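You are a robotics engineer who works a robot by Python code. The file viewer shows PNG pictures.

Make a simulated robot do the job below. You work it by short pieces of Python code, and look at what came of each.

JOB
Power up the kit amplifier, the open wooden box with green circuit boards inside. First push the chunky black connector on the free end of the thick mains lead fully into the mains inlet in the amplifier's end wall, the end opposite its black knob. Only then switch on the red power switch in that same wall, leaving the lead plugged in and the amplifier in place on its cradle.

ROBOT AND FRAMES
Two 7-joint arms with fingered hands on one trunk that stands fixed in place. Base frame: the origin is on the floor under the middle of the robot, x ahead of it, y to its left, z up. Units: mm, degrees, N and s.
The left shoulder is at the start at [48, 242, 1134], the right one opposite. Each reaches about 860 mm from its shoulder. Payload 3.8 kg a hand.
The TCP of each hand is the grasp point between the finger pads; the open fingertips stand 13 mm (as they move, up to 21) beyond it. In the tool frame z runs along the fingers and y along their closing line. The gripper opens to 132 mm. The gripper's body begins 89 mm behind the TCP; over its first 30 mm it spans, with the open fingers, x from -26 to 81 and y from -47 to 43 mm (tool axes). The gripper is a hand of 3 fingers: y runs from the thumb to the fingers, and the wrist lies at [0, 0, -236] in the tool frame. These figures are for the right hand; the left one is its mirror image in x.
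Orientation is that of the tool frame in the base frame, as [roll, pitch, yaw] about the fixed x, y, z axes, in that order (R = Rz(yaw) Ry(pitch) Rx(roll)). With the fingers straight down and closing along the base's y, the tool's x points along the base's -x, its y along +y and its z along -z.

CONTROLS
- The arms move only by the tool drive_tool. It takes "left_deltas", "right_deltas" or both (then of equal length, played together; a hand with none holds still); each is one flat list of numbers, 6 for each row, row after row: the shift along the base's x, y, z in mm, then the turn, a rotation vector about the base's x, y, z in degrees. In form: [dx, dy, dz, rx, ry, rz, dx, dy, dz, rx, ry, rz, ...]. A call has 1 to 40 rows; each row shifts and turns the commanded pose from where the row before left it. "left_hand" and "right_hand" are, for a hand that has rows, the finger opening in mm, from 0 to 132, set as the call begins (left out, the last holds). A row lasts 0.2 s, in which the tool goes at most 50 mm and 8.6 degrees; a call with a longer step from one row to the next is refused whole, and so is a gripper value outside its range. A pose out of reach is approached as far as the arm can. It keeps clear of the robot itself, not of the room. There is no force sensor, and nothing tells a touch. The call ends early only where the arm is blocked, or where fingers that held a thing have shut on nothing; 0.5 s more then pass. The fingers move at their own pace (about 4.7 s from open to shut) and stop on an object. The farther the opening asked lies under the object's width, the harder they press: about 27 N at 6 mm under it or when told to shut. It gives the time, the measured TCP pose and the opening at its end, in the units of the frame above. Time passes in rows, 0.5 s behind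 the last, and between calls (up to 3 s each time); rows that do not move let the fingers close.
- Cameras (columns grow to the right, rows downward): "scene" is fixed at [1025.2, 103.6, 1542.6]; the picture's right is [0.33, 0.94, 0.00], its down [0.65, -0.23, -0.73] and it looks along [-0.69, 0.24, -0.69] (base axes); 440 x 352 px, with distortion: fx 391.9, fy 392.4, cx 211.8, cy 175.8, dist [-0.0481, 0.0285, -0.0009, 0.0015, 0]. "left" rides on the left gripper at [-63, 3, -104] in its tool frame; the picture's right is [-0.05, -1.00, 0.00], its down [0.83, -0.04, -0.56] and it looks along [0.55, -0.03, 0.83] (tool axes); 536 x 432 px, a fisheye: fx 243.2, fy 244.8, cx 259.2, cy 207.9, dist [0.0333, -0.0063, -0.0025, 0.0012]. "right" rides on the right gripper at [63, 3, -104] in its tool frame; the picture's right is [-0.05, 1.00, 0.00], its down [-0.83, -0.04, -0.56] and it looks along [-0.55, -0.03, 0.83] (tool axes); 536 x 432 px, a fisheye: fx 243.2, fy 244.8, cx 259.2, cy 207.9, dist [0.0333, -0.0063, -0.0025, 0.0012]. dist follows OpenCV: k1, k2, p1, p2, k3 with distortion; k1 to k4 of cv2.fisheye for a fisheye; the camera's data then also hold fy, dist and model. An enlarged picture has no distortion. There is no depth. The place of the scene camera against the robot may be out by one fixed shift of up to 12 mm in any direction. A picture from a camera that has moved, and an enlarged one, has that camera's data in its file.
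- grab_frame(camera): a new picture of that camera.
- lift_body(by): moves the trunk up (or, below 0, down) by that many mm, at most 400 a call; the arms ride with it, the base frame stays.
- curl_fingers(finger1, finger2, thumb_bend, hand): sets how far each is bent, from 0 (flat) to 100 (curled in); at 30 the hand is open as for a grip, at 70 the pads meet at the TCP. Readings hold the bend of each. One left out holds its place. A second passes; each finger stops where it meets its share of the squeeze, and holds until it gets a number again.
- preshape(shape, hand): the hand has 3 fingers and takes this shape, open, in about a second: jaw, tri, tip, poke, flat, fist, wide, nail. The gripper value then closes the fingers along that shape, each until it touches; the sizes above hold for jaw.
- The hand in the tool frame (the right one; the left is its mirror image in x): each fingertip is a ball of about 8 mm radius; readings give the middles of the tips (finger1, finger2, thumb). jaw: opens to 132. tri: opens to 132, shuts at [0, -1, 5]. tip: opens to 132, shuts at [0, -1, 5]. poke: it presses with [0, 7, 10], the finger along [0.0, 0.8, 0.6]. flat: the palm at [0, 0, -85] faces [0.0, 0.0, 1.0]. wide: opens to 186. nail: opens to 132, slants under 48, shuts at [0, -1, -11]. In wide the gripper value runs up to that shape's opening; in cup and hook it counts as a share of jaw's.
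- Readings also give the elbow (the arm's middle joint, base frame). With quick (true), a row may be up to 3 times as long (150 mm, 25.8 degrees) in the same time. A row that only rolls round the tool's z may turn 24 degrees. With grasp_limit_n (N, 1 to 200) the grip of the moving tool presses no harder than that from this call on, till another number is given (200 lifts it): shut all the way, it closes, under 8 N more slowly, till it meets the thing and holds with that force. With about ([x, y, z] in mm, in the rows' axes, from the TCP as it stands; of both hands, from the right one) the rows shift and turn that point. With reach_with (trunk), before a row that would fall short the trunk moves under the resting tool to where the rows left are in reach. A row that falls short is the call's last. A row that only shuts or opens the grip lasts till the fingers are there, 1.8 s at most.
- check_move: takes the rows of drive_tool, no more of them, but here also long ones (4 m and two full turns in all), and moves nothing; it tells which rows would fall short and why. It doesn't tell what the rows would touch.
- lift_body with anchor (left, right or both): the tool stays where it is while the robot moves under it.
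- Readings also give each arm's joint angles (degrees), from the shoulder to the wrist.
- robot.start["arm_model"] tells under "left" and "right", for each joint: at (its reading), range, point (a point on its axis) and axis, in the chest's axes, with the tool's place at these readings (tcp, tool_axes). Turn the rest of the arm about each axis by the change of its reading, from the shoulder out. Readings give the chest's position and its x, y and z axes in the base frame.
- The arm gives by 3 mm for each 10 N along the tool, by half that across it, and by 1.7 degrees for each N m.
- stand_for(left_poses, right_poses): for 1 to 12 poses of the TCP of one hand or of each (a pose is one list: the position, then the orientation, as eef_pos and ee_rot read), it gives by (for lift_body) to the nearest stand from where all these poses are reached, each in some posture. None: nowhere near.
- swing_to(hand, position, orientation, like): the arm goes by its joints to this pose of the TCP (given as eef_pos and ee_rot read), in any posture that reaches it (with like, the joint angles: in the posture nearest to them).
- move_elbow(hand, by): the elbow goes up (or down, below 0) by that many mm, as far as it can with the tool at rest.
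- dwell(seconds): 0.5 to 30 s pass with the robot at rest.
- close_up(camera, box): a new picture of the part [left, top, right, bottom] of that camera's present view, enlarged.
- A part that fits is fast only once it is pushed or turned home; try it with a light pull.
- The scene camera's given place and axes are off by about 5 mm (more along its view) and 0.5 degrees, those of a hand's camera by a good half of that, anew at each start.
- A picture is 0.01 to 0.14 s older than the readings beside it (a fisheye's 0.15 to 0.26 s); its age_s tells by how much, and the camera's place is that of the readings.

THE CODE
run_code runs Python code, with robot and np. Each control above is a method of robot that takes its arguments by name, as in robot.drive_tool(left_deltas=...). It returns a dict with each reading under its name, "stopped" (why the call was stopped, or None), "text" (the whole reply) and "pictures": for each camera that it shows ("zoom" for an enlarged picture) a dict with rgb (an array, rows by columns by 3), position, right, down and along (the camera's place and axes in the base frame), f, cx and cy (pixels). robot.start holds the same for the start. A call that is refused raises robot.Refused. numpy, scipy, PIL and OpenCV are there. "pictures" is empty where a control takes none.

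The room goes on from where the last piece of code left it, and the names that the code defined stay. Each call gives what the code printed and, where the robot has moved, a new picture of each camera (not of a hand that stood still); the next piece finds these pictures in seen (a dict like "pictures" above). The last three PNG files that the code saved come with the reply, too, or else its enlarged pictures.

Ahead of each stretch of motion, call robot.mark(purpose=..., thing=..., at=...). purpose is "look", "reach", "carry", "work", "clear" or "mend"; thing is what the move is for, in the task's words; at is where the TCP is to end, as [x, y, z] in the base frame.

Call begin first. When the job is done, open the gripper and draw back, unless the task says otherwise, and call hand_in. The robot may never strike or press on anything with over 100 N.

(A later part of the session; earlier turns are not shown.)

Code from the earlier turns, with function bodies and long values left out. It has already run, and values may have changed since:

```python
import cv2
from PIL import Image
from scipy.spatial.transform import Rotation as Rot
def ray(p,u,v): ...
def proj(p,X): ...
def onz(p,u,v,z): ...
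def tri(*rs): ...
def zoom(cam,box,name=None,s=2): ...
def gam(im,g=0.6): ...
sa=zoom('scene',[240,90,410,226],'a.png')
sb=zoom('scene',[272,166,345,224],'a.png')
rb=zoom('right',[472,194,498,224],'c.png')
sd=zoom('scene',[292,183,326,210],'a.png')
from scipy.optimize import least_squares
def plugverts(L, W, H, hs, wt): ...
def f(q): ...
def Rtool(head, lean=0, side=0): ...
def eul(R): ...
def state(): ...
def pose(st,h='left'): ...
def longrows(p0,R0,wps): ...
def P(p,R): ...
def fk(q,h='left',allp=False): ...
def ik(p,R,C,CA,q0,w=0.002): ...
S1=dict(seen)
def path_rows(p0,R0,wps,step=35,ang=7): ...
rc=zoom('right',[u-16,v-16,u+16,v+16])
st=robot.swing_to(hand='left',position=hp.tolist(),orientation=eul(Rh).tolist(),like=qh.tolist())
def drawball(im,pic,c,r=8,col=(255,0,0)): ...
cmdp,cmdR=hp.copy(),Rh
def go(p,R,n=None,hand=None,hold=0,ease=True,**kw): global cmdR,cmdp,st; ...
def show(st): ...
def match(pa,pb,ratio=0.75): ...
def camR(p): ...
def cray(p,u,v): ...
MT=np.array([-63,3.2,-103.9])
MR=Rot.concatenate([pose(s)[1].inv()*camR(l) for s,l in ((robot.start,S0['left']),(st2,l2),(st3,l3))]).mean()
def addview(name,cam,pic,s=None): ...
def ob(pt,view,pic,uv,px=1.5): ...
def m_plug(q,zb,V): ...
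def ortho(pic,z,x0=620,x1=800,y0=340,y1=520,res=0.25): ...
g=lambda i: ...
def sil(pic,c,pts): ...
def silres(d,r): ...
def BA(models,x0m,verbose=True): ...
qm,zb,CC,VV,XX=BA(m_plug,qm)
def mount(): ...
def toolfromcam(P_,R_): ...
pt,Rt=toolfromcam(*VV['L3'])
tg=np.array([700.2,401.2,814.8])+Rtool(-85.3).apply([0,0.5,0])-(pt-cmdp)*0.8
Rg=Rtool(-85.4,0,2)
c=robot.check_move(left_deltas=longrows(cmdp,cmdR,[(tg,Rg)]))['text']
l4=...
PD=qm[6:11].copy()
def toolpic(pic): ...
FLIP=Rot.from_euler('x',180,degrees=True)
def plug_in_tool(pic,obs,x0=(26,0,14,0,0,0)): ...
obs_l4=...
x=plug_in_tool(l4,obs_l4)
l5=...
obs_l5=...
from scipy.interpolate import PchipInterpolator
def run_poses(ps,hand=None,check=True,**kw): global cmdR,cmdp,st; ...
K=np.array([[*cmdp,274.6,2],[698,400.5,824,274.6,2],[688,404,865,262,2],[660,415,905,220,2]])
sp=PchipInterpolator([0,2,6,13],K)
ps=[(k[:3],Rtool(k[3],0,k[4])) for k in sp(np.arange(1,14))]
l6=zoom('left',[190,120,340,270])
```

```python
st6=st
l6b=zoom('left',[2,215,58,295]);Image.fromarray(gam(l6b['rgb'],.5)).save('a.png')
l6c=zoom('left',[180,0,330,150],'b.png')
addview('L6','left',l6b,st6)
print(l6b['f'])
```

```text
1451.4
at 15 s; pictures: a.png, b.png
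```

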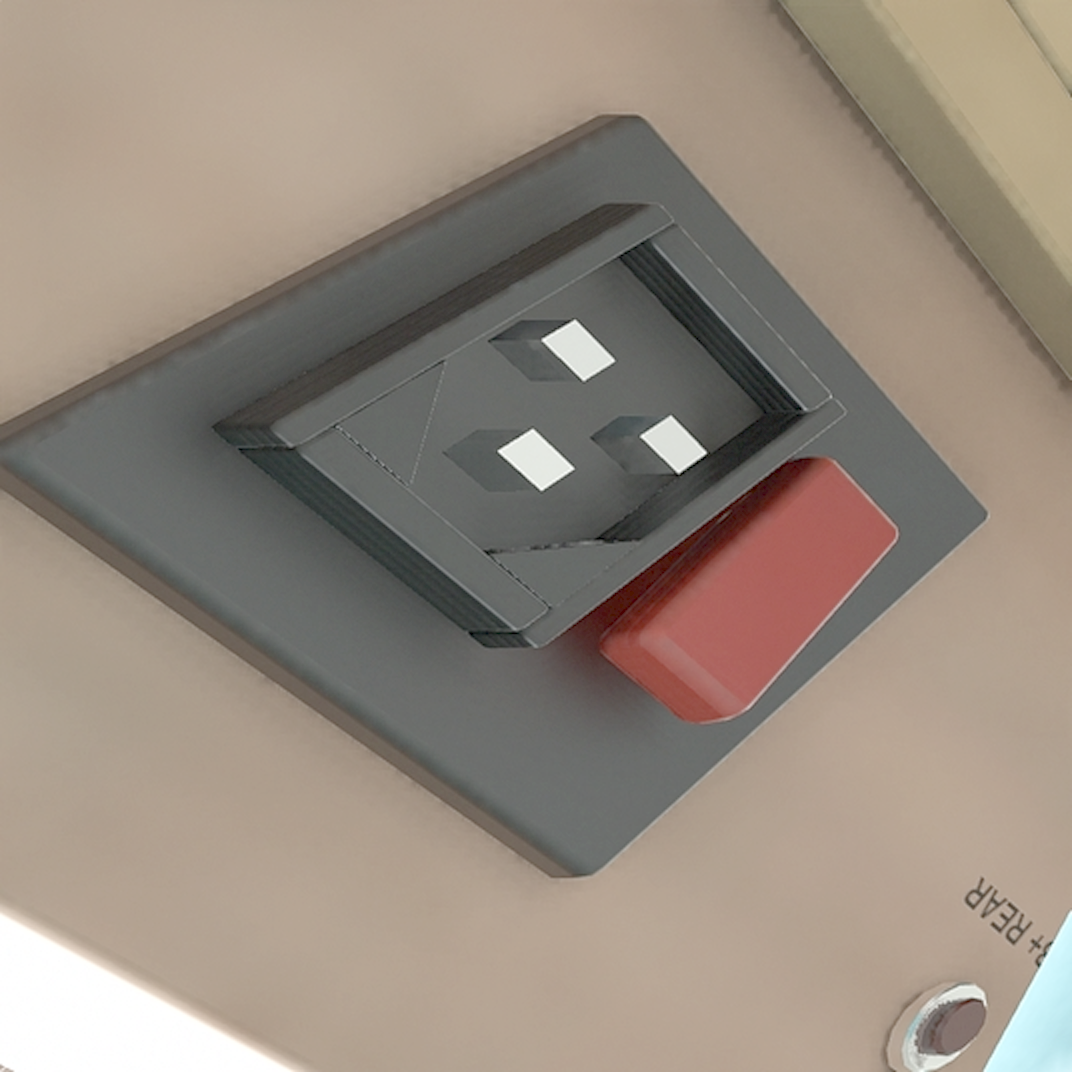

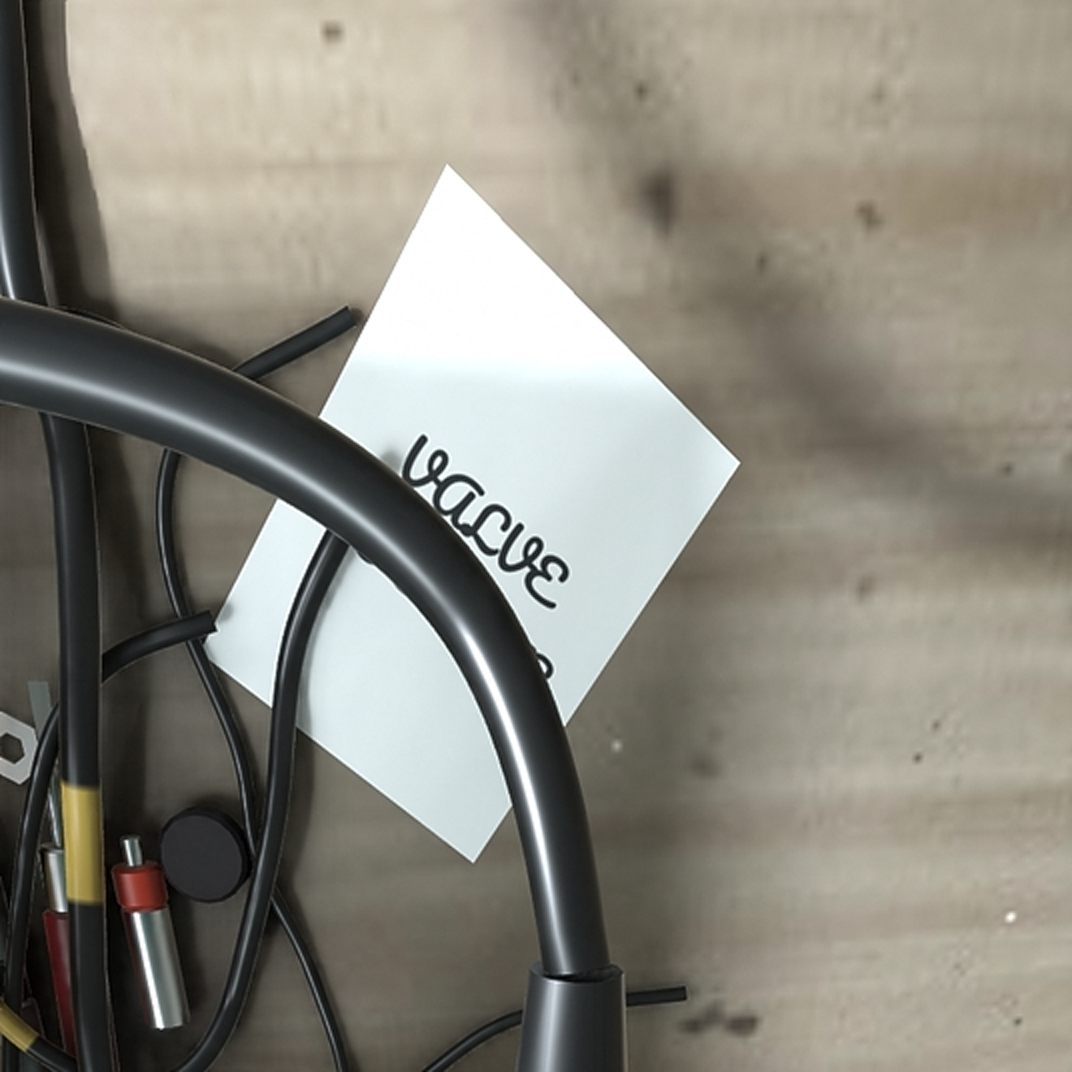

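```python
for n,uv in [('b_p1',(473,863)),('b_p2',(741,462)),('b_p3',(447,164)),('b_d4',(332,33)),('b_w',(1011,917)),('b_d2',(918,758)),('b_d9',(1018,1022))]: ob(n,'L6',l6c,uv)
for n,a,b,c,d in [('f_pinT',(535.5,460),(492,376),(476,679),(563,540)),('f_pinL',(673.5,445),(426,404),(393,608),(495,484)),('f_pinR',(578,350),(536,445),(415,670),(499,523))]:
    ob(n,'L6',l6b,a);ob(n,'S',sd,b,2);ob(n,'R0',rb,c,3);ob(n,'R1',rc,d,3)
ob('f_jack2','L6',l6b,(963,1023),4);ob('f_jack2','S',sb,(132,212),3);ob('f_jack2','R0',rb,(455,225),6);ob('f_jack2','R1',rc,(672,277),6)
qm,zb,CC,VV,XX=BA(m_plug,qm)
print({k:v for k,v in XX.items() if k[0]=='f'})
def fixed(pic,view):
    q=dict(pic);P_,M=VV[view];q['position']=P_;q['right'],q['down'],q['along']=M[:,0],M[:,1],M[:,2];return q
SS=fixed(sa,'S')
cR=onz(SS,659,596,XX['f_cT'][2]);d=cR-XX['f_cT'];print(cR,np.degrees(np.arctan2(d[1],d[0])))
d=XX['f_pinR']-XX['f_pinL'];print(np.degrees(np.arctan2(d[1],d[0])))
HW=131.3
def wallaxes(h): 
    a=np.array([np.cos(np.radians(h)),np.sin(np.radians(h)),0]);return a,np.array([-a[1],a[0],0]),np.array([0,0,1.])
ax,ay,az=wallaxes(HW)
O=(XX['f_pinL']+XX['f_pinR'])/4+XX['f_pinT']/2;print('O',O)
def onwall(pic,uv,depth=0):
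    o,d=ray(pic,*uv);X=o+d*((O+depth*ax-o)@ax)/(d@ax);return np.array([(X-O)@ax,(X-O)@ay,(X-O)@az])
F=fixed(l6b,'L6')
for n,uv in [('inTR',(340,428)),('inTL',(551,607)),('inBR',(643,243)),('inBL',(806,410)),('chR1',(445,361)),('chR2',(411,485)),('chL1',(638,541)),('chL2',(488,554)),('oTR',(283,444)),('oTL',(541,644)),('oBR',(661,207)),('oBL',(846,411))]:
    print(n,onwall(F,uv))
```

```text
model [701.65 374.98 800.2    0.46  -0.3  -85.32  41.58  16.91  17.04  11.91
   7.08] 
  sd [0.46 0.5  0.94 0.32 0.23 0.17 0.18 0.11 0.25 0.24 0.1 ]
bench 800.0609162122562 0.9440136609003392
cams [[  2.92  -1.92 -15.01   0.22  -0.11   0.02]
 [ -1.23  -0.8    8.47   0.15   0.4    0.01]
 [  0.38   0.2    1.92  -0.15   0.09  -0.06]]
views {'S': [0.01, -0.01, -0.02, 0.01, -0.0, 0.0], 'L0': [-0.2, 0.09, -0.02, -0.01, -0.04, -0.07], 'L2': [0.03, -0.18, 0.37, -0.0, 0.01, -0.04], 'L3': [-0.87, 0.26, 0.0, -0.04, -0.06, -0.01], 'R0': [0.04, -0.0, -0.03, -0.02, 0.03, -0.01], 'R1': [-0.03, 0.01, 0.04, -0.0, -0.02, 0.01], 'L6': [0.39, -0.39, -0.48, 0.1, 0.03, 0.03]}
rms 0.5343833725686203 [(('p_5', 'S'), 1.6), (('p_6', 'S'), 1.6), (('p_3', 'S'), 1.5), (('p_0', 'S'), 1.3), (('p_9', 'L2'), 1.1), (('p_10', 'S'), 1.0)]
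{'f_cB': array([434.78, 426.03, 877.35]), 'f_cT': array([433.95, 425.7 , 949.91]), 'f_cap1': array([425.86, 537.72, 938.04]), 'f_cap2': array([516.59, 617.84, 937.7 ]), 'f_cap3': array([405.89, 680.76, 918.45]), 'f_jack2': array([486.67, 467.88, 930.38]), 'f_pen': array([ 108.31, 1014.22,  802.88]), 'f_pinL': array([536.91, 507.83, 916.91]), 'f_pinR': array([544.36, 514.5 , 916.83]), 'f_pinT': array([540.58, 511.16, 922.91]), 'f_probe': array([153.07, 995.6 , 801.5 ]), 'f_wt': array([677.32, 398.82, 801.28]), 'f_wt2': array([605.11, 417.69, 800.13])}
[622.79 594.37 949.91] 41.771102459502714
41.845654569227094
O [540.61 511.16 919.89]
inTR [ 0.   -9.08  8.35]
inTL [-0.    9.61  8.31]
inBR [ -0.   -9.3 -10.2]
inBL [  0.     9.27 -10.68]
chR1 [-0.   -9.31  2.42]
chR2 [-0.   -3.39  8.22]
chL1 [-0.    9.58  2.46]
chL2 [-0.    3.65  8.34]
oTR [  0.   -10.06  10.62]
oTL [-0.   11.41 10.12]
oBR [  0.   -10.93 -12.54]
oBL [ -0.    11.5  -12.69]
at 15 s; pictures: none, as the robot has not moved
```

```python
HW=131.8;ax,ay,az=wallaxes(HW);PD=qm[6:11].copy()
IC=O+0.1*ay-1.05*az
obs_l6={1:(580,840),2:(515,881),3:(423,877),4:(362,829),6:(616,280),7:(626,347),8:(550,373),9:(438,367),10:(371,333),11:(380,269)}
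x6=plug_in_tool(l6,obs_l6)
def tool_for(x,gap,off=(0,0)):
    Rp=FLIP*Rot.from_euler('xyz',x[3:],degrees=True);fc=x[:3]+Rp.apply([0,0,PD[2]/2])
    R=Rot.from_euler('z',HW,degrees=True)*Rp.inv()
    return IC-gap*ax+off[0]*ay+off[1]*az-R.apply(fc),R
pe,Re=tool_for(x6,14);print(pe,eul(Re))
e=eul(Re);side=(e[0]+360)%360-180
pm=pe-22*ax
K=np.array([[*cmdp,220,2,0],[622,432,921,172,0.5,0],[*pm,e[2]+3,side,-e[1]],[*pe,e[2],side,-e[1]]])
sp=PchipInterpolator([0,7,14,18],K)
ps=[(k[:3],Rtool(k[3],k[5],k[4])) for k in sp(np.arange(1,19))]
print((ps[-1][1]*Re.inv()).magnitude())
robot.mark(purpose='carry',thing='black connector of the mains lead',at=pe.tolist())
run_poses(ps)
st7=st
l7=zoom('left',[180,140,350,310]);Image.fromarray(gam(l7['rgb'],.55)).save('a.png')
u,v=proj(S1['right'],IC-12*ax)[0]
r7=zoom('right',[u-18,v-18,u+18,v+18]);Image.fromarray(gam(r7['rgb'],.55)).save('b.png')
```

```text
plug in tool [25.18  0.39 13.06  1.32 -1.2   0.51] maxerr 4.250330537950276 sd [0.11 0.06 0.13 0.19 0.16 0.07]
[565.77 481.48 923.89] [178.67   1.19 131.27]
0.0004822413133597496
stopped None t 19.4
  left_eef_pos [565.8, 482.4, 923.4]
  left_ee_rot [178.8, 1.3, 131.5]
  left_opening 15.0
  left_bend [66.0, 66.0, 67.0]
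  left_fingertips [[-11.6, 14.9, 4.0], [11.6, 15.5, 3.6], [0.0, -12.6, 3.1]]
  left_joint angles [100.0, 86.5, -51.2, 70.8, -88.4, 103.6, -128.5]
  cmd [565.77 481.48 923.89] [178.67   1.19 131.24]
at 19 s; pictures: scene, left, a.png, b.png
```

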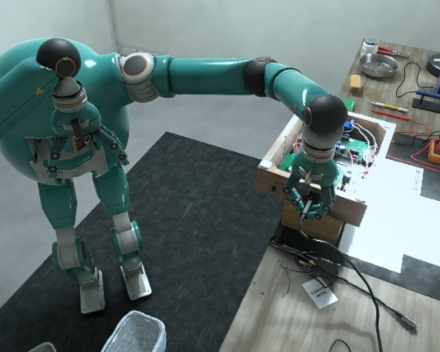

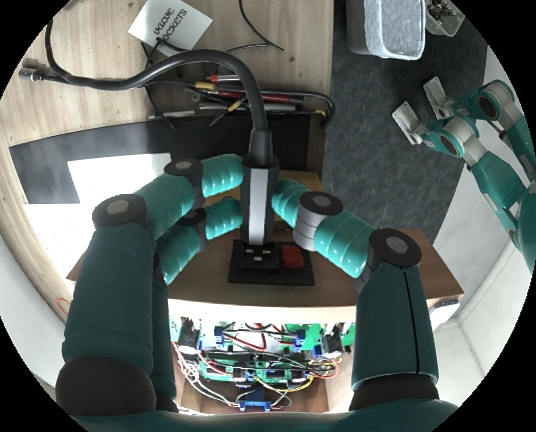

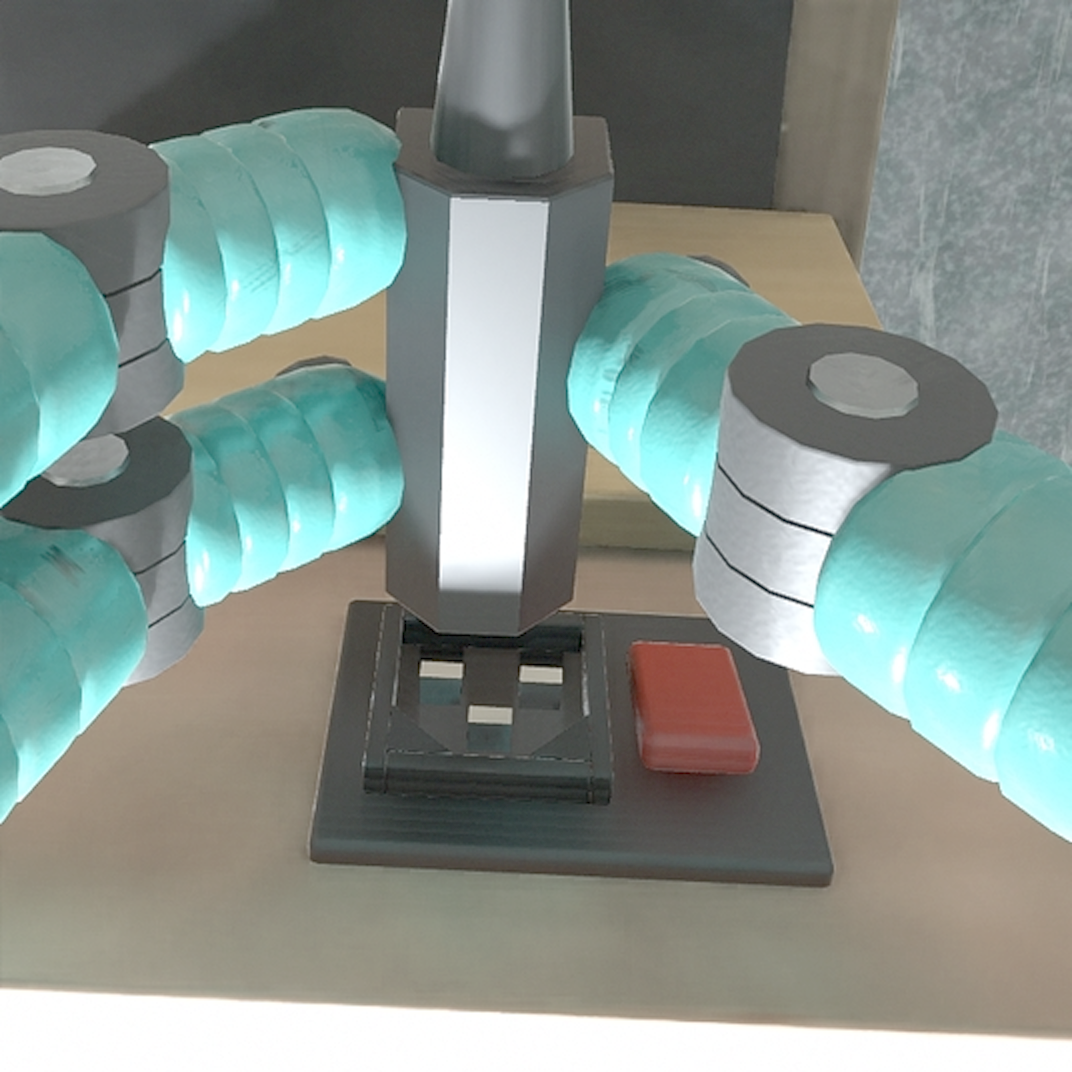

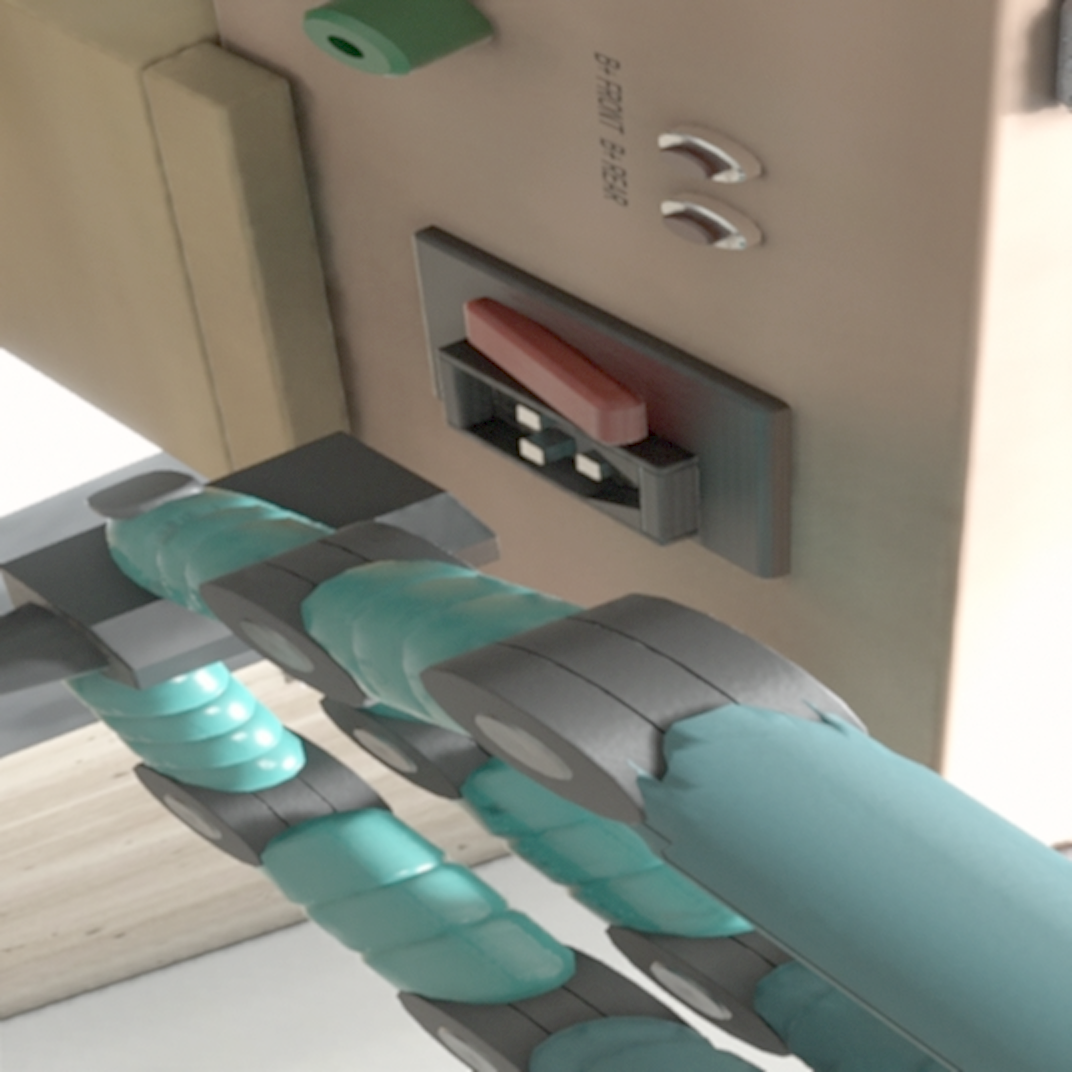

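```python
s7=zoom('scene',[285,180,335,220]);Image.fromarray(gam(s7['rgb'],.5)).save('a.png')
addview('L7','left',l7,st7);addview('R7','right',r7)
for n,a,b in [('f_pinT',(490,714),(591,467)),('f_pinL',(541.5,675),(528,418)),('f_pinR',(441.5,670),(532,452))]:
    ob(n,'L7',l7,a,1);ob(n,'R7',r7,b,2)
ob('f_jack2','R7',r7,(686,226),6)
obs_l7={1:(574,599),2:(519,636),3:(439,633),4:(386,590),6:(604,118),7:(613,176),8:(548,200),9:(452,194),10:(394,165),11:(400,108)}
for i,uv in obs_l7.items(): ob('q_%d'%i,'L7',l7,uv,1.5)
obs_r7={0:(341,431),1:(446,492),2:(496,536),3:(498,558),6:(1,567),7:(90,626),8:(136,669),9:(141,689)}
for i,uv in obs_r7.items(): ob('q_%d'%i,'R7',r7,uv,2.5)
Lfull=seen['left'] if 'left' in seen else None
def m2(q,zb,V):
    D,pri=m_plug(q[:11],zb,V)
    X=Rot.from_euler('xyz',q[14:17],degrees=True).apply(plugverts(*q[6:11])-[0,0,q[8]/2])+q[11:14]
    D.update({'q_%d'%i:X[i] for i in range(12)});return D,pri
q2,zb,CC,VV,XX=BA(m2,np.r_[qm,IC-14*ax,0,0,HW])
O=(XX['f_pinL']+XX['f_pinR'])/4+XX['f_pinT']/2;print('O',O)
F=fixed(l6b,'L6')
for n,uv in [('inTR',(340,428)),('inTL',(551,607)),('inBR',(643,243)),('inBL',(806,410)),('chR1',(445,361)),('chR2',(411,485)),('chL1',(638,541)),('chL2',(488,554))]:
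    print(n,onwall(F,uv))
d=q2[11:14]-O;print('plug front centre rel O',d@ax,d@ay,d@az,'rpy',q2[14:17])
F=fixed(l7,'L7');a=onz(F,0,988,949.5);b=onz(F,1071,1039,949.5);print('wall head',np.degrees(np.arctan2(*(a-b)[1::-1])))
l7z=zoom('left',[228,226,292,290]);Image.fromarray(gam(l7z['rgb'],.5)).save('b.png')
```

```text
model [701.63 374.94 800.46   0.52  -0.28 -85.23  41.52  16.87  17.04  11.86
   7.04 550.85 501.25 918.65  -0.11   0.6  132.18] 
  sd [0.44 0.46 0.86 0.31 0.23 0.16 0.17 0.09 0.2  0.19 0.08 0.51 0.42 0.64
 0.4  0.34 0.22]
bench 800.3444861275032 0.8805489439557482
cams [[  3.5   -2.25 -14.16   0.17  -0.17  -0.08]
 [ -1.52  -0.78   8.59   0.15   0.51  -0.01]
 [ -0.25  -0.15   2.99  -0.05   0.14  -0.08]]
views {'S': [0.01, -0.01, -0.02, 0.01, -0.01, -0.0], 'L0': [-0.15, 0.11, 0.02, -0.02, -0.03, -0.06], 'L2': [-0.06, -0.15, 0.46, -0.01, -0.0, -0.06], 'L3': [-0.93, 0.35, -0.02, -0.05, -0.06, -0.02], 'R0': [0.09, 0.03, -0.08, -0.03, 0.07, -0.0], 'R1': [0.03, 0.02, -0.05, -0.01, 0.03, 0.01], 'L6': [0.4, -0.32, -0.33, 0.1, 0.04, 0.03], 'L7': [-0.42, 0.07, -0.04, 0.0, -0.05, 0.01], 'R7': [-0.12, -0.05, 0.15, 0.03, -0.09, -0.01]}
rms 0.6168211033378206 [(('q_10', 'L7'), 3.1), (('p_6', 'S'), 1.6), (('q_4', 'L7'), 1.6), (('p_5', 'S'), 1.5), (('p_3', 'S'), 1.4), (('p_9', 'L2'), 1.3)]
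O [539.97 510.94 919.31]
inTR [ 0.   -9.08  8.36]
inTL [0.   9.56 8.39]
inBR [  0.    -9.28 -10.24]
inBL [ -0.     9.24 -10.64]
chR1 [-0.   -9.31  2.42]
chR2 [-0.   -3.4   8.25]
chL1 [0.   9.54 2.53]
chL2 [0.   3.62 8.4 ]
plug front centre rel O -14.481843452111601 -1.6536336532712648 -0.653250373287392 rpy [ -0.11   0.6  132.18]
wall head 41.496827095830305
at 19 s; pictures: a.png, b.png
```

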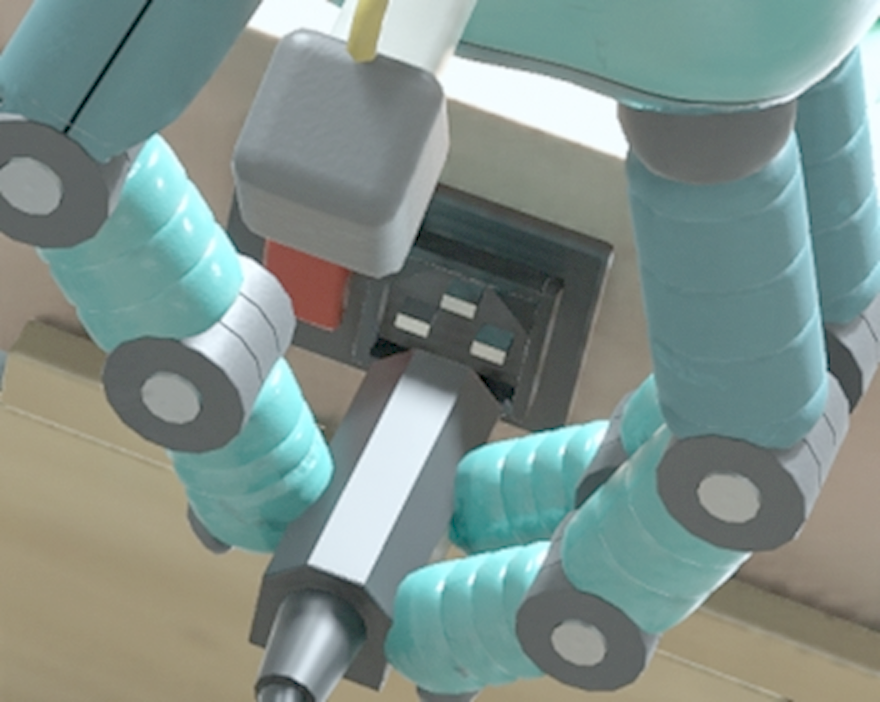

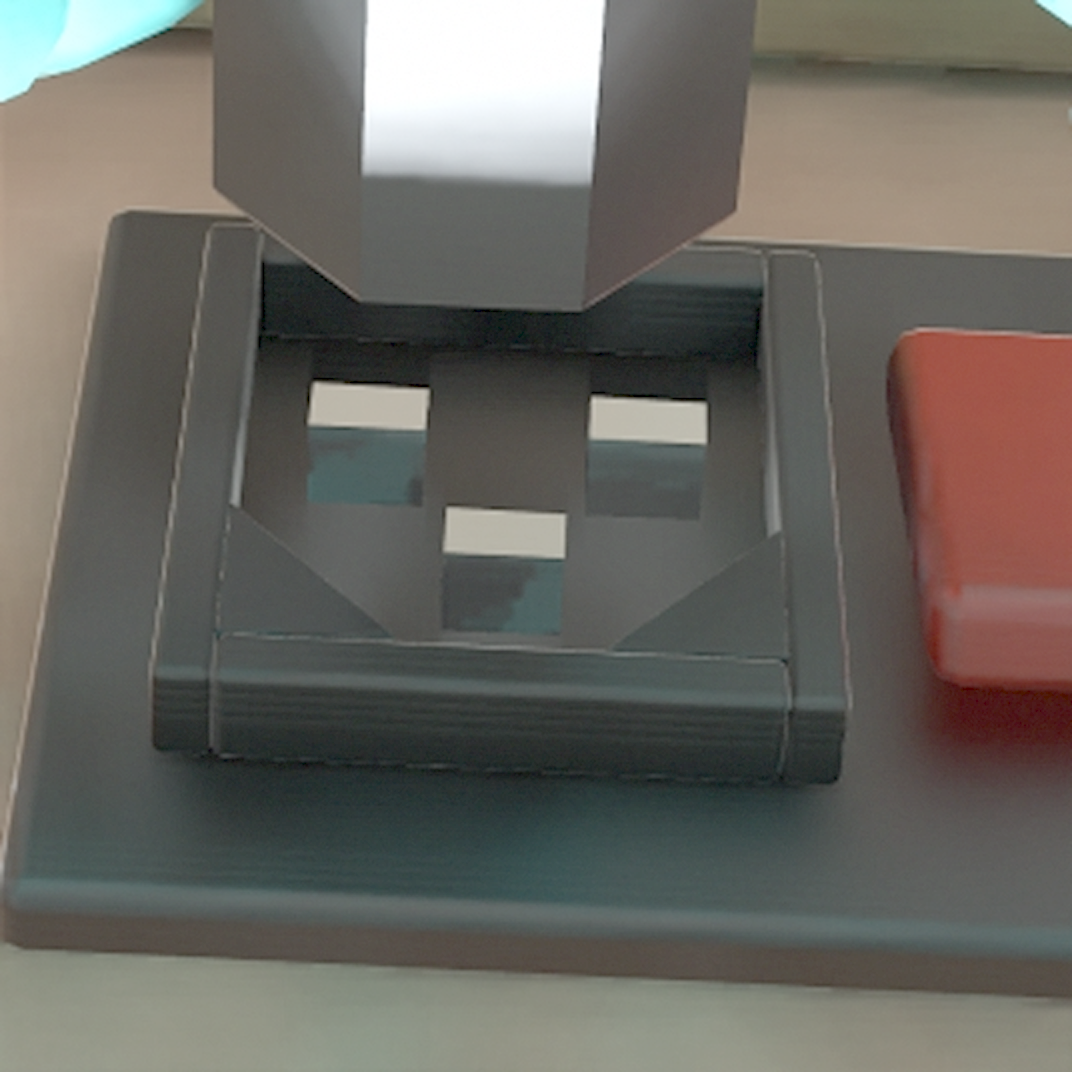

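```python
HW=131.7;ax,ay,az=wallaxes(HW);IC=O-1.0*az;PD=q2[6:11].copy()
PINS={k:XX['f_pin'+k].copy() for k in 'TLR'}
def corrected(fc,rpy,gap):
    dR=Rot.from_euler('z',HW,degrees=True)*Rot.from_euler('xyz',rpy,degrees=True).inv()
    return IC-gap*ax+dR.apply(cmdp-fc),dR*cmdR
pn,Rn=corrected(q2[11:14],q2[14:17],2.0);print(pn-cmdp)
robot.mark(purpose='work',thing='black connector into the mains inlet',at=(pn+7*ax).tolist())
go(pn,Rn,n=4)
def looks():
    l=zoom('left',[190,145,340,295]);Image.fromarray(gam(l['rgb'],.55)).save('a.png')
    u,v=proj(S1['right'],[548.6,502.2,918.8])[0]
    r=zoom('right',[u-18,v-18,u+18,v+18]);Image.fromarray(gam(r['rgb'],.55)).save('b.png')
    s=zoom('scene',[285,180,335,220]);Image.fromarray(gam(s['rgb'],.5)).save('c.png')
    return l,r,s
st8=st;l8,r8,s8=looks()
```

```text
[-9.68  8.04 -0.6 ]
stopped None t 20.5
  left_eef_pos [554.3, 490.9, 923.2]
  left_ee_rot [179.1, 0.7, 131.0]
  left_opening 15.0
  left_bend [66.0, 66.0, 67.0]
  left_fingertips [[-11.6, 14.9, 4.0], [11.6, 15.5, 3.6], [0.0, -12.6, 3.1]]
  left_joint angles [98.9, 88.4, -51.0, 72.2, -87.4, 103.7, -129.3]
  cmd [556.09 489.52 923.29] [178.78   0.58 130.76]
at 21 s; pictures: scene, left, a.png, b.png, c.png
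```

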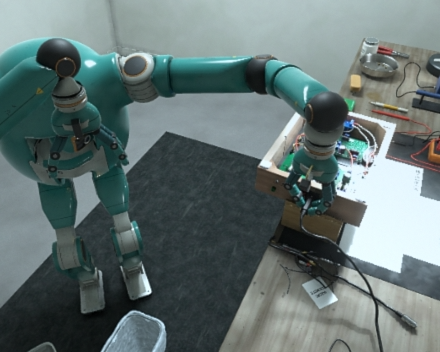

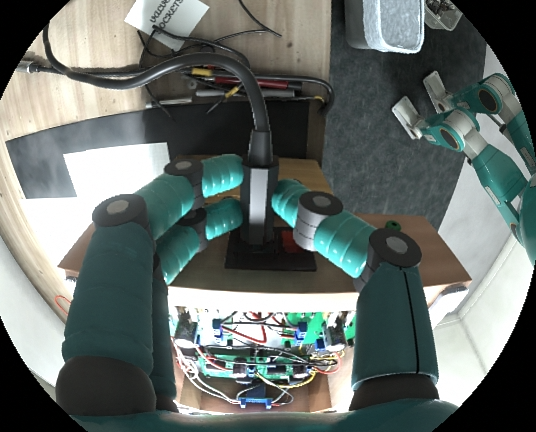

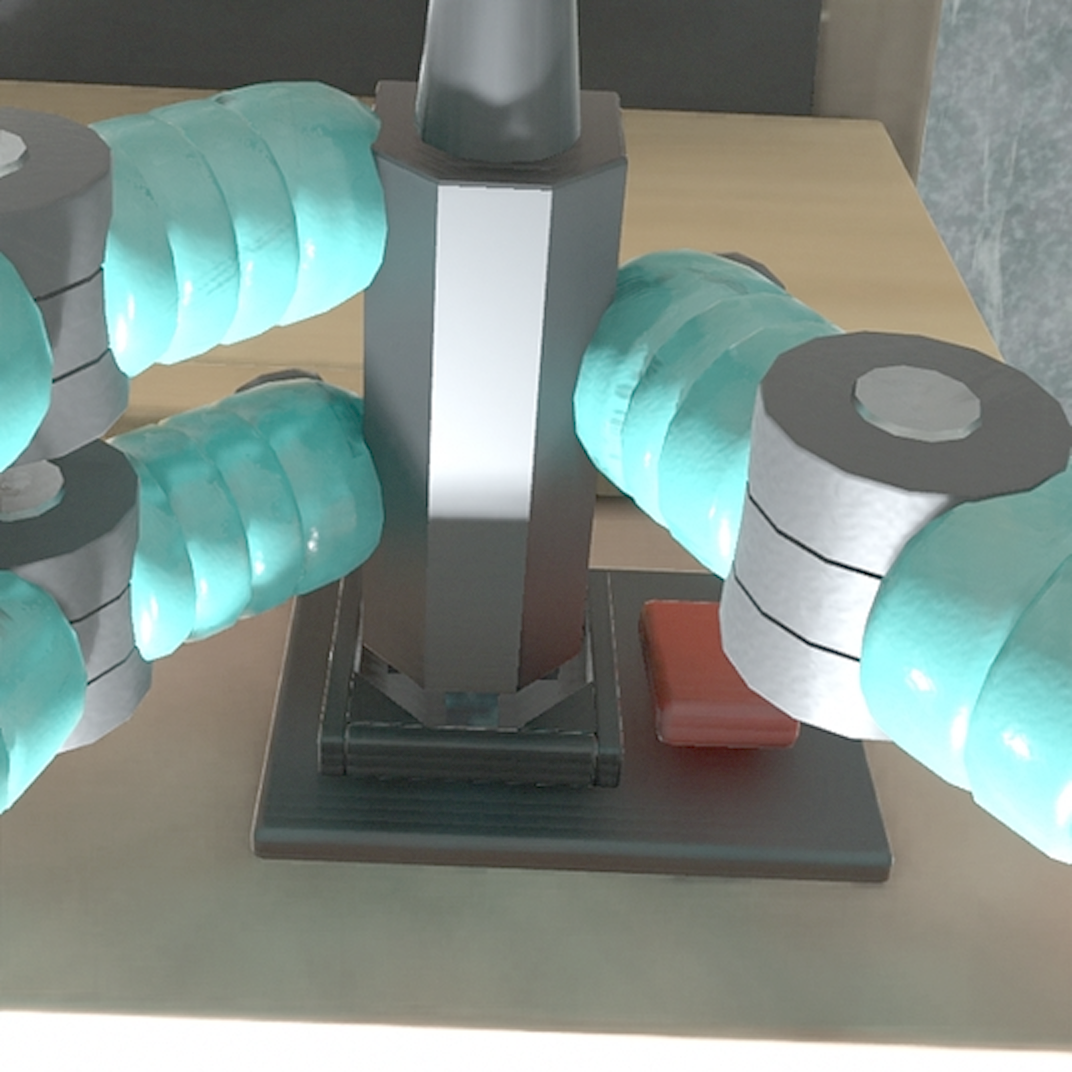

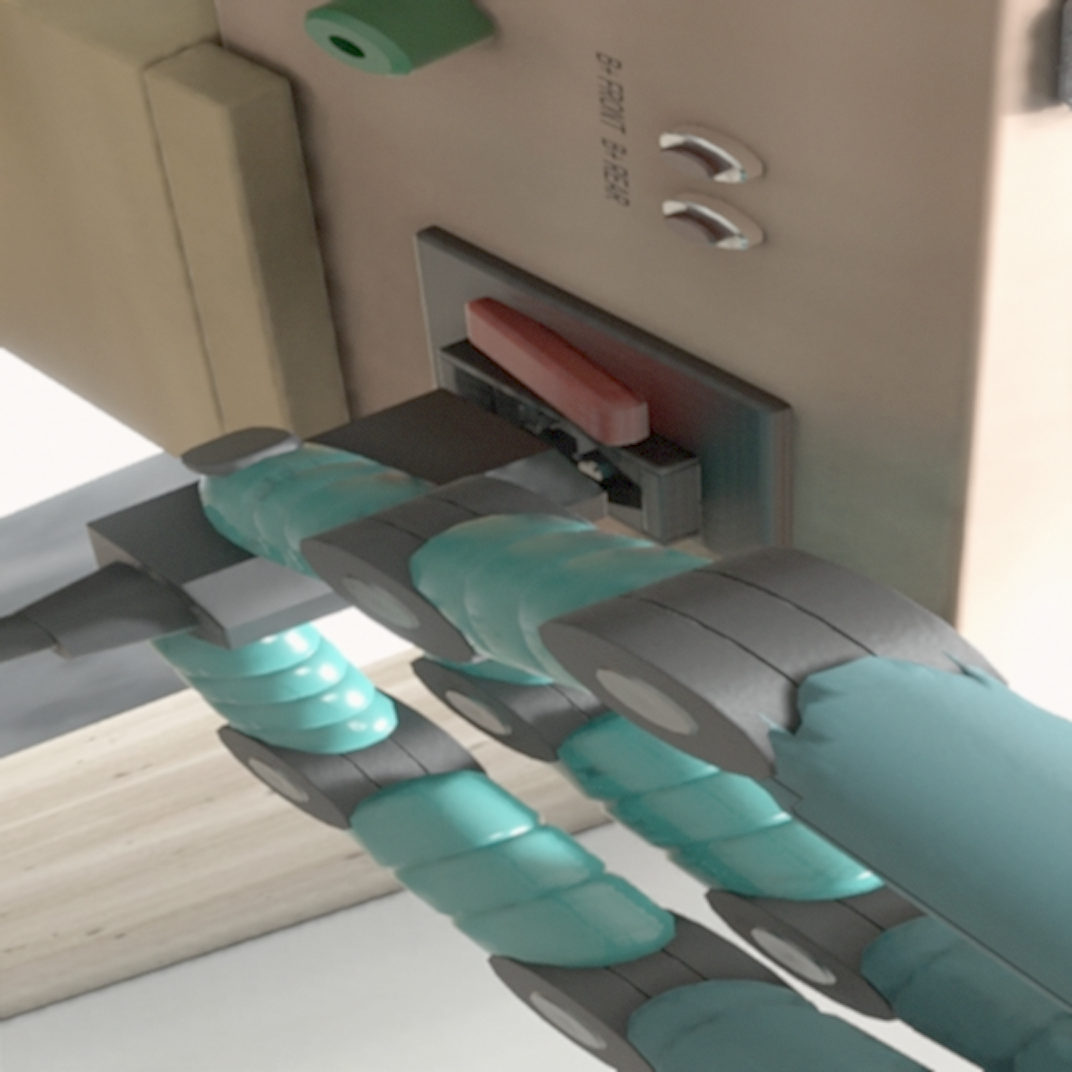

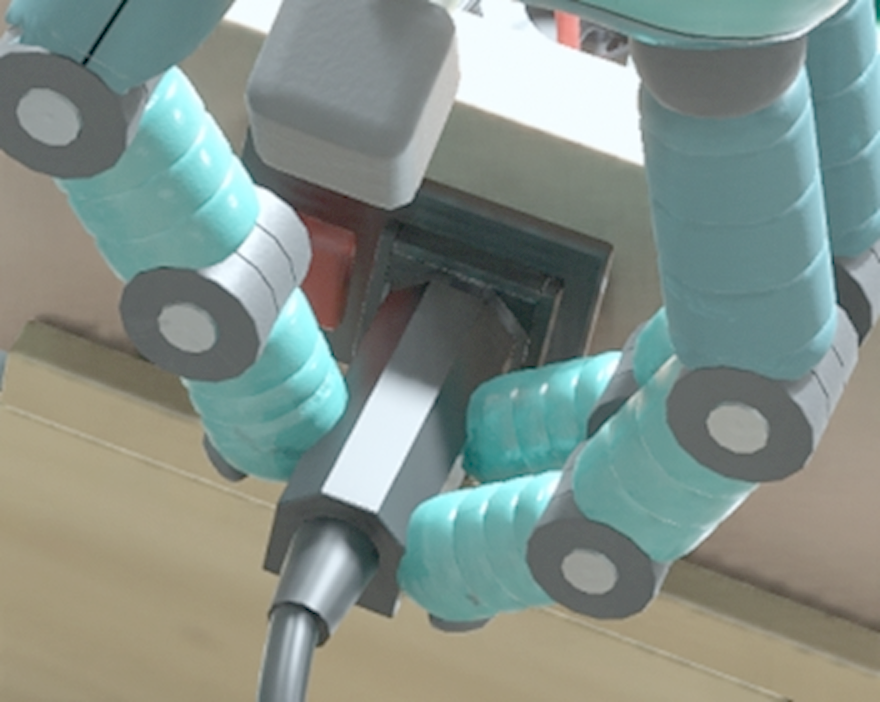

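```python
def shift_of(ref,pic,box):
    x0,y0,x1,y1=box;g=lambda p:cv2.cvtColor(p['rgb'],cv2.COLOR_RGB2GRAY).astype(np.float32)
    m=cv2.matchTemplate(g(pic),g(ref)[y0:y1,x0:x1],cv2.TM_CCOEFF_NORMED);_,v,_,l=cv2.minMaxLoc(m)
    return np.array(l)-[x0,y0]
FL=fixed(l7z,'L7')
def wallpt(pic,uv,depth=0):
    w=onwall(pic,uv,depth);return O+w[0]*ax+w[1]*ay+w[2]*az
INL={n:wallpt(FL,uv,-0.1) for n,uv in [('chR1',(232,505)),('chR2',(392,638)),('chL1',(780,531)),('chL2',(612,649)),('inTR',(219,633)),('inTL',(789,659))]}
print({k:((v-IC)@np.array([ax,ay,az]).T) for k,v in INL.items()})
sdS=np.mean([proj(fixed(s7,'S'),PINS[k])[0]-uv for k,uv in (('T',(458,304)),('L',(412,325)),('R',(487,352)))],0);print(sdS)
def relfit(l,r,s,ol,oin,orr,os_,g0):
    dr=shift_of(r7,r,(640,110,780,260));print('right shift',dr,'scene shift',shift_of(s7,s,(0,290,90,420)))
    FR=fixed(r,'R7');FS=fixed(s,'S');V=plugverts(*PD)-[0,0,PD[2]/2]
    mt,mr=mount();Rc0=cmdR*mr;Pc0=cmdp+cmdR.apply(mt)
    def f(x):
        X=Rot.from_euler('xyz',x[3:6]+[0,0,HW],degrees=True).apply(V)+IC+x[0]*ax+x[1]*ay+x[2]*az
        q=dict(l);M=(Rot.from_rotvec(x[9:12],degrees=True)*Rc0).as_matrix();q['position']=Pc0+x[6:9];q['right'],q['down'],q['along']=M.T
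        res=[(proj(q,X[list(ol)])-list(ol.values())).ravel()/1.5,(proj(q,[INL[k] for k in oin])-list(oin.values())).ravel()/1.5,
             (proj(FR,X[list(orr)])+dr-list(orr.values())).ravel()/2.5,x[6:9]/2,x[9:12]/0.5]
        if os_: res.append((proj(FS,X[list(os_)])-sdS-list(os_.values())).ravel()/2)
        return np.concatenate(res)
    r_=least_squares(f,np.r_[g0,np.zeros(11)]);print('plug rel inlet',r_.x[:6],'cam',r_.x[6:],'max',np.abs(r_.fun).max());return r_.x
x8=relfit(l8,r8,s8,{1:(580,651),2:(515,694),3:(424,690),4:(362,642),6:(616,93),7:(626,160),8:(552,186),9:(438,181),10:(372,147),11:(380,81)},
 {'chR1':(355,674),'chR2':(425,726),'chL1':(593,683),'chL2':(520,729),'inTR':(347,724),'inTL':(597,733)},
 {0:(442,389),1:(553,448),2:(606,492),3:(608,517),6:(87,523),7:(181,585),8:(226,627),9:(230,648)},{8:(322,494),9:(377,511),6:(263,567),11:(393,617)},-2)
```

```text
{'chR1': array([-0.1 , -9.46,  3.5 ]), 'chR2': array([-0.1 , -3.65,  9.4 ]), 'chL1': array([-0.1 ,  9.61,  3.46]), 'chL2': array([-0.1 ,  3.71,  9.42]), 'inTR': array([-0.1 , -9.43,  9.56]), 'inTL': array([-0.1 ,  9.65,  9.48])}
[0.13 0.95]
right shift [2 0] scene shift [0 0]
plug rel inlet [-3.18 -0.3   0.22 -0.28  0.74 -0.47] cam [ 0.45  1.07  1.29 -0.66 -0.76 -0.09] max 3.8493430972868623
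at 21 s; pictures: none, as the robot has not moved
```

```python
p8=cmdp.copy()
pn=cmdp+9.5*ax+0.25*ay-0.15*az
robot.mark(purpose='work',thing='black connector into the mains inlet',at=pn.tolist())
go(pn,cmdR,n=6)
st9=st;l9,r9,s9=looks()
print(shift_of(r7,r9,(640,110,780,260)))
```

```text
stopped None t 21.9
  left_eef_pos [552.8, 493.5, 922.3]
  left_ee_rot [178.5, 0.9, 130.8]
  left_opening 15.0
  left_bend [66.0, 66.0, 67.0]
  left_fingertips [[-11.6, 14.9, 4.0], [11.6, 15.5, 3.6], [0.0, -12.6, 3.1]]
  left_joint angles [98.1, 89.5, -50.7, 73.4, -87.1, 102.9, -129.6]
  cmd [549.58 496.45 923.14] [178.78   0.58 130.76]
[ 8 -3]
at 22 s; pictures: scene, left, a.png, b.png, c.png
```

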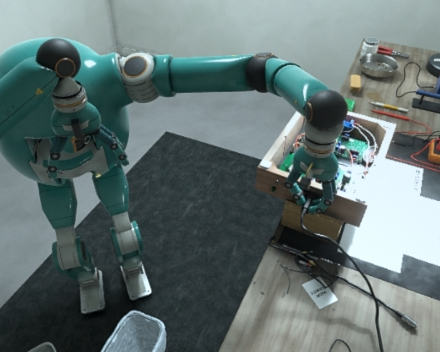

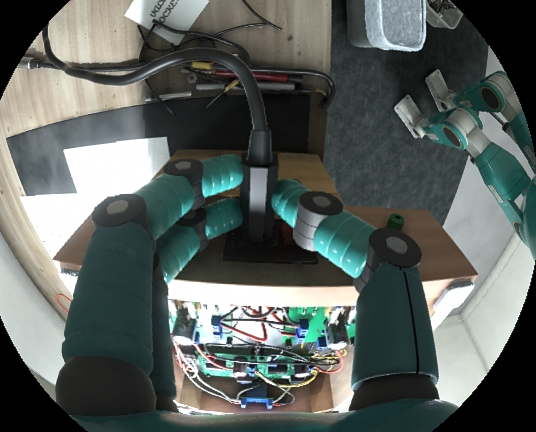

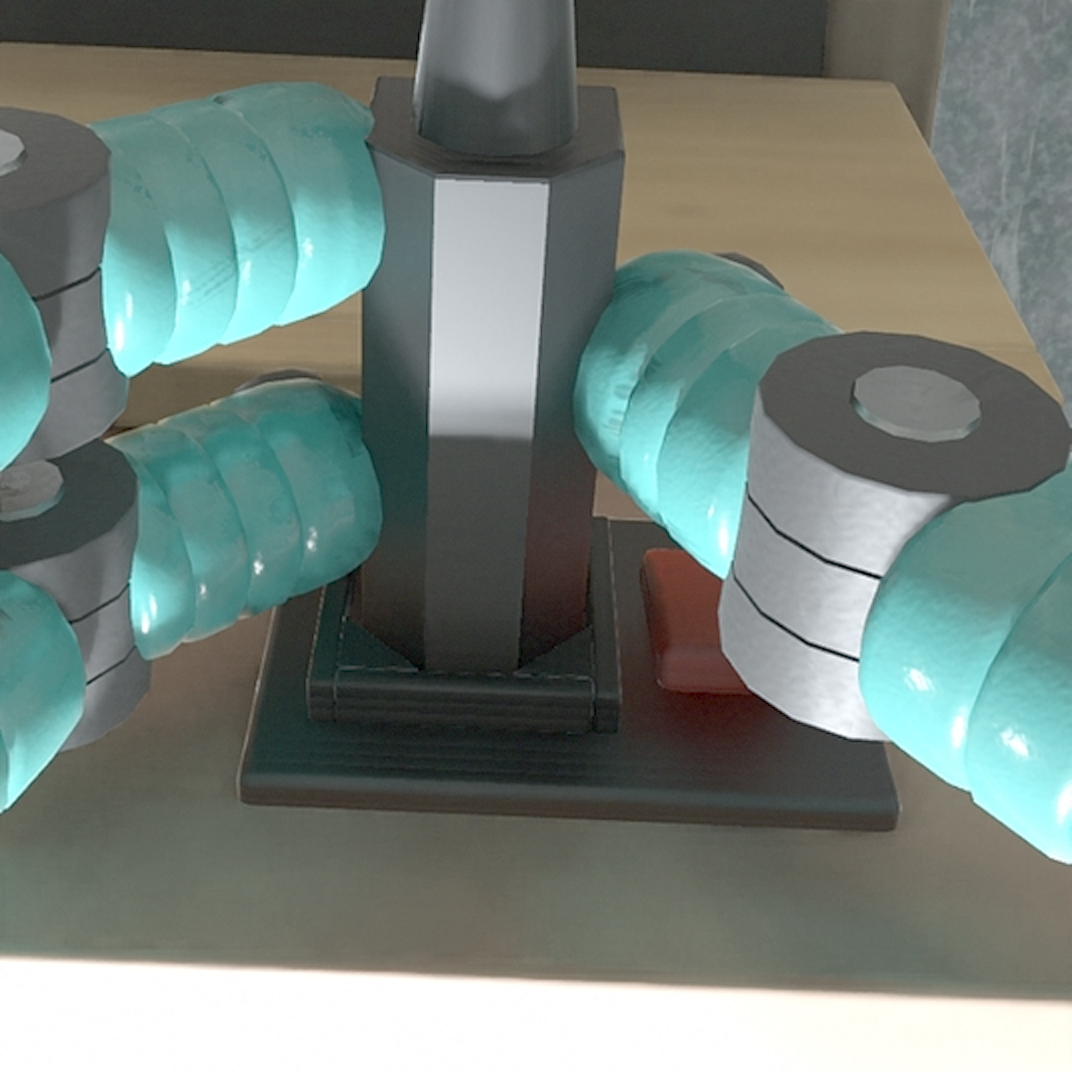

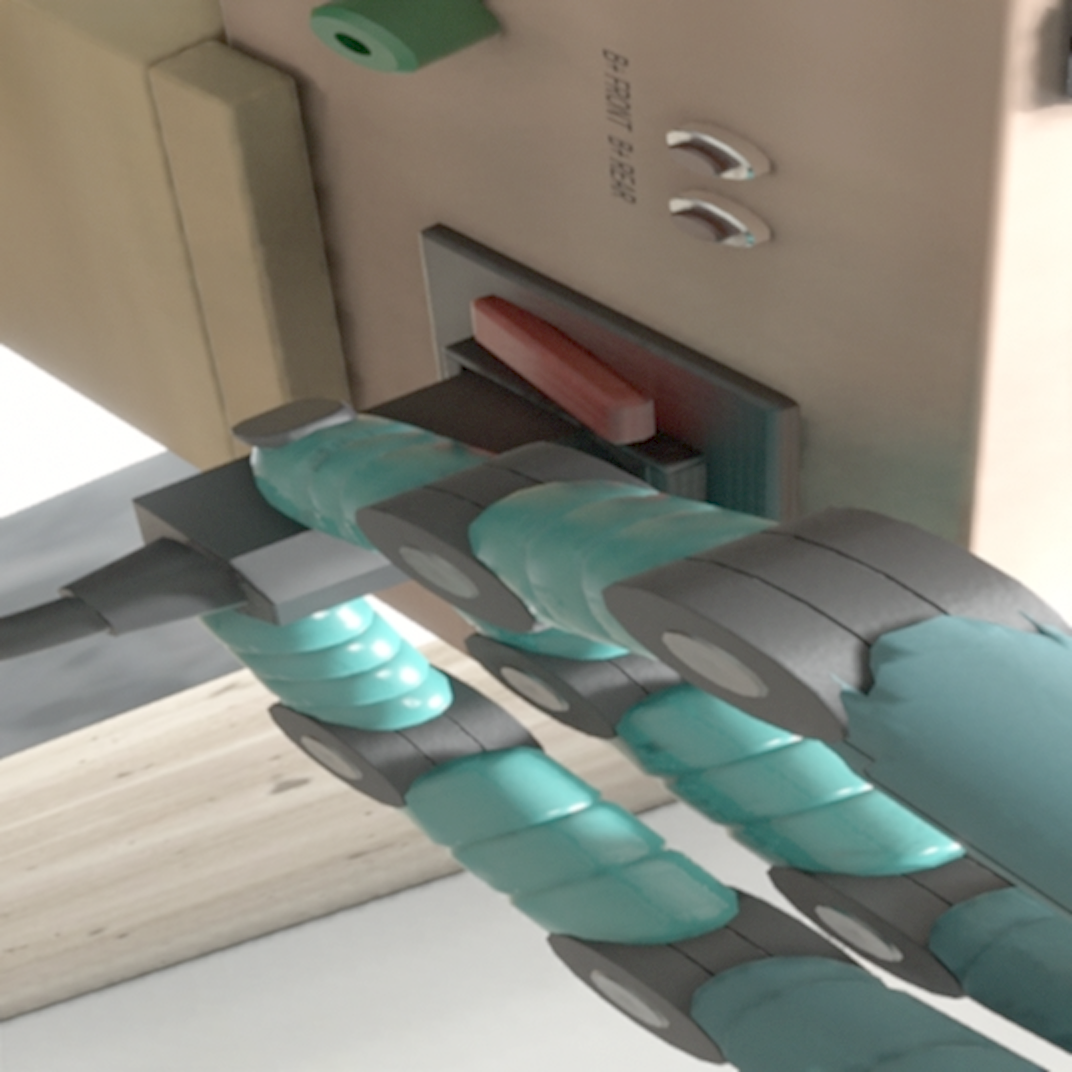

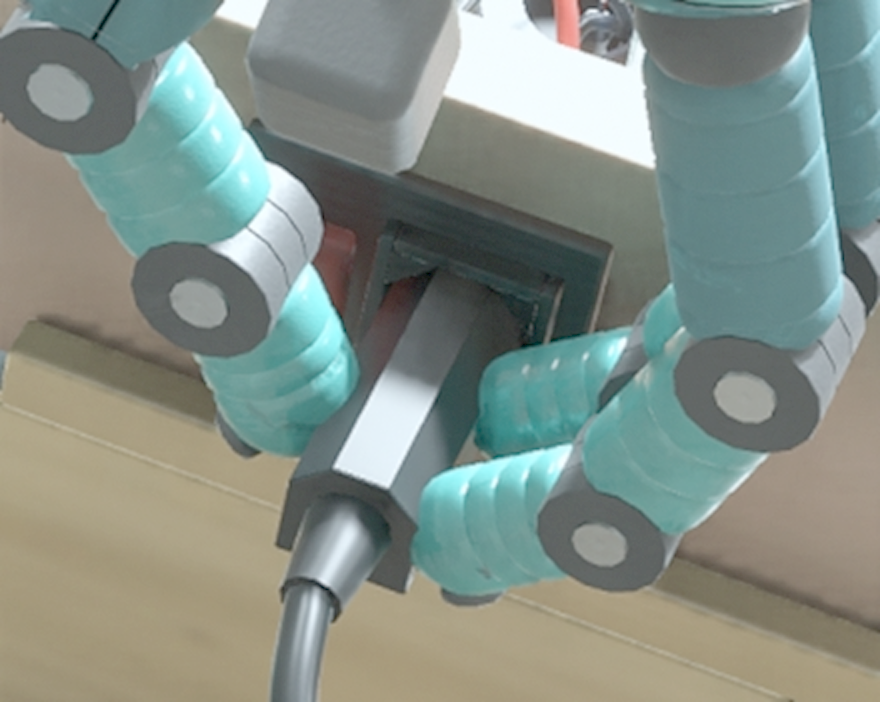

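```python
x9=relfit(l9,r9,s9,{6:(615,87),7:(624,152),8:(549,178),9:(435,174),10:(368,140),11:(379,77)},
 {'chR1':(347,617),'chR2':(420,669),'chL1':(591,624),'chL2':(516,673),'inTR':(339,667),'inTL':(596,677)},
 {6:(134,499),7:(229,560),8:(274,603),9:(279,624)},{8:(333,468),9:(388,486),6:(276,544),11:(406,592)},2)
# pocket depth from pin roots
for tip,root in (((366,429),(364,504)),((648,442),(644,517)),((504,556),(502,632))):
    a=onwall(FL,tip)
    ds=np.linspace(2,8,61);print('pin length',ds[np.argmin([abs(onwall(FL,root,d)[2]-a[2]) for d in ds])])
print(st['chest position'],st8['chest position'],st['right_eef_pos'])
Image.fromarray(gam(zoom('left',[100,210,240,350])['rgb'],.55)).save('a.png')
Image.fromarray(gam(zoom('scene',[275,135,375,215])['rgb'],.55)).save('b.png')
Image.fromarray(gam(zoom('right',[500,240,536,300])['rgb'],.55)).save('c.png')
```

```text
right shift [ 8 -3] scene shift [0 0]
plug rel inlet [ 2.53  0.53  0.17  0.06 -0.3   0.34] cam [ 3.09 -1.84  0.41 -0.44 -0.51  0.1 ] max 2.5999728249983796
pin length 3.6
pin length 3.6
pin length 3.6
[49.0, -0.4, 1036.3] [48.1, 0.5, 1036.9] [367.0, 64.0, 1006.8]
at 22 s; pictures: a.png, b.png, c.png
```

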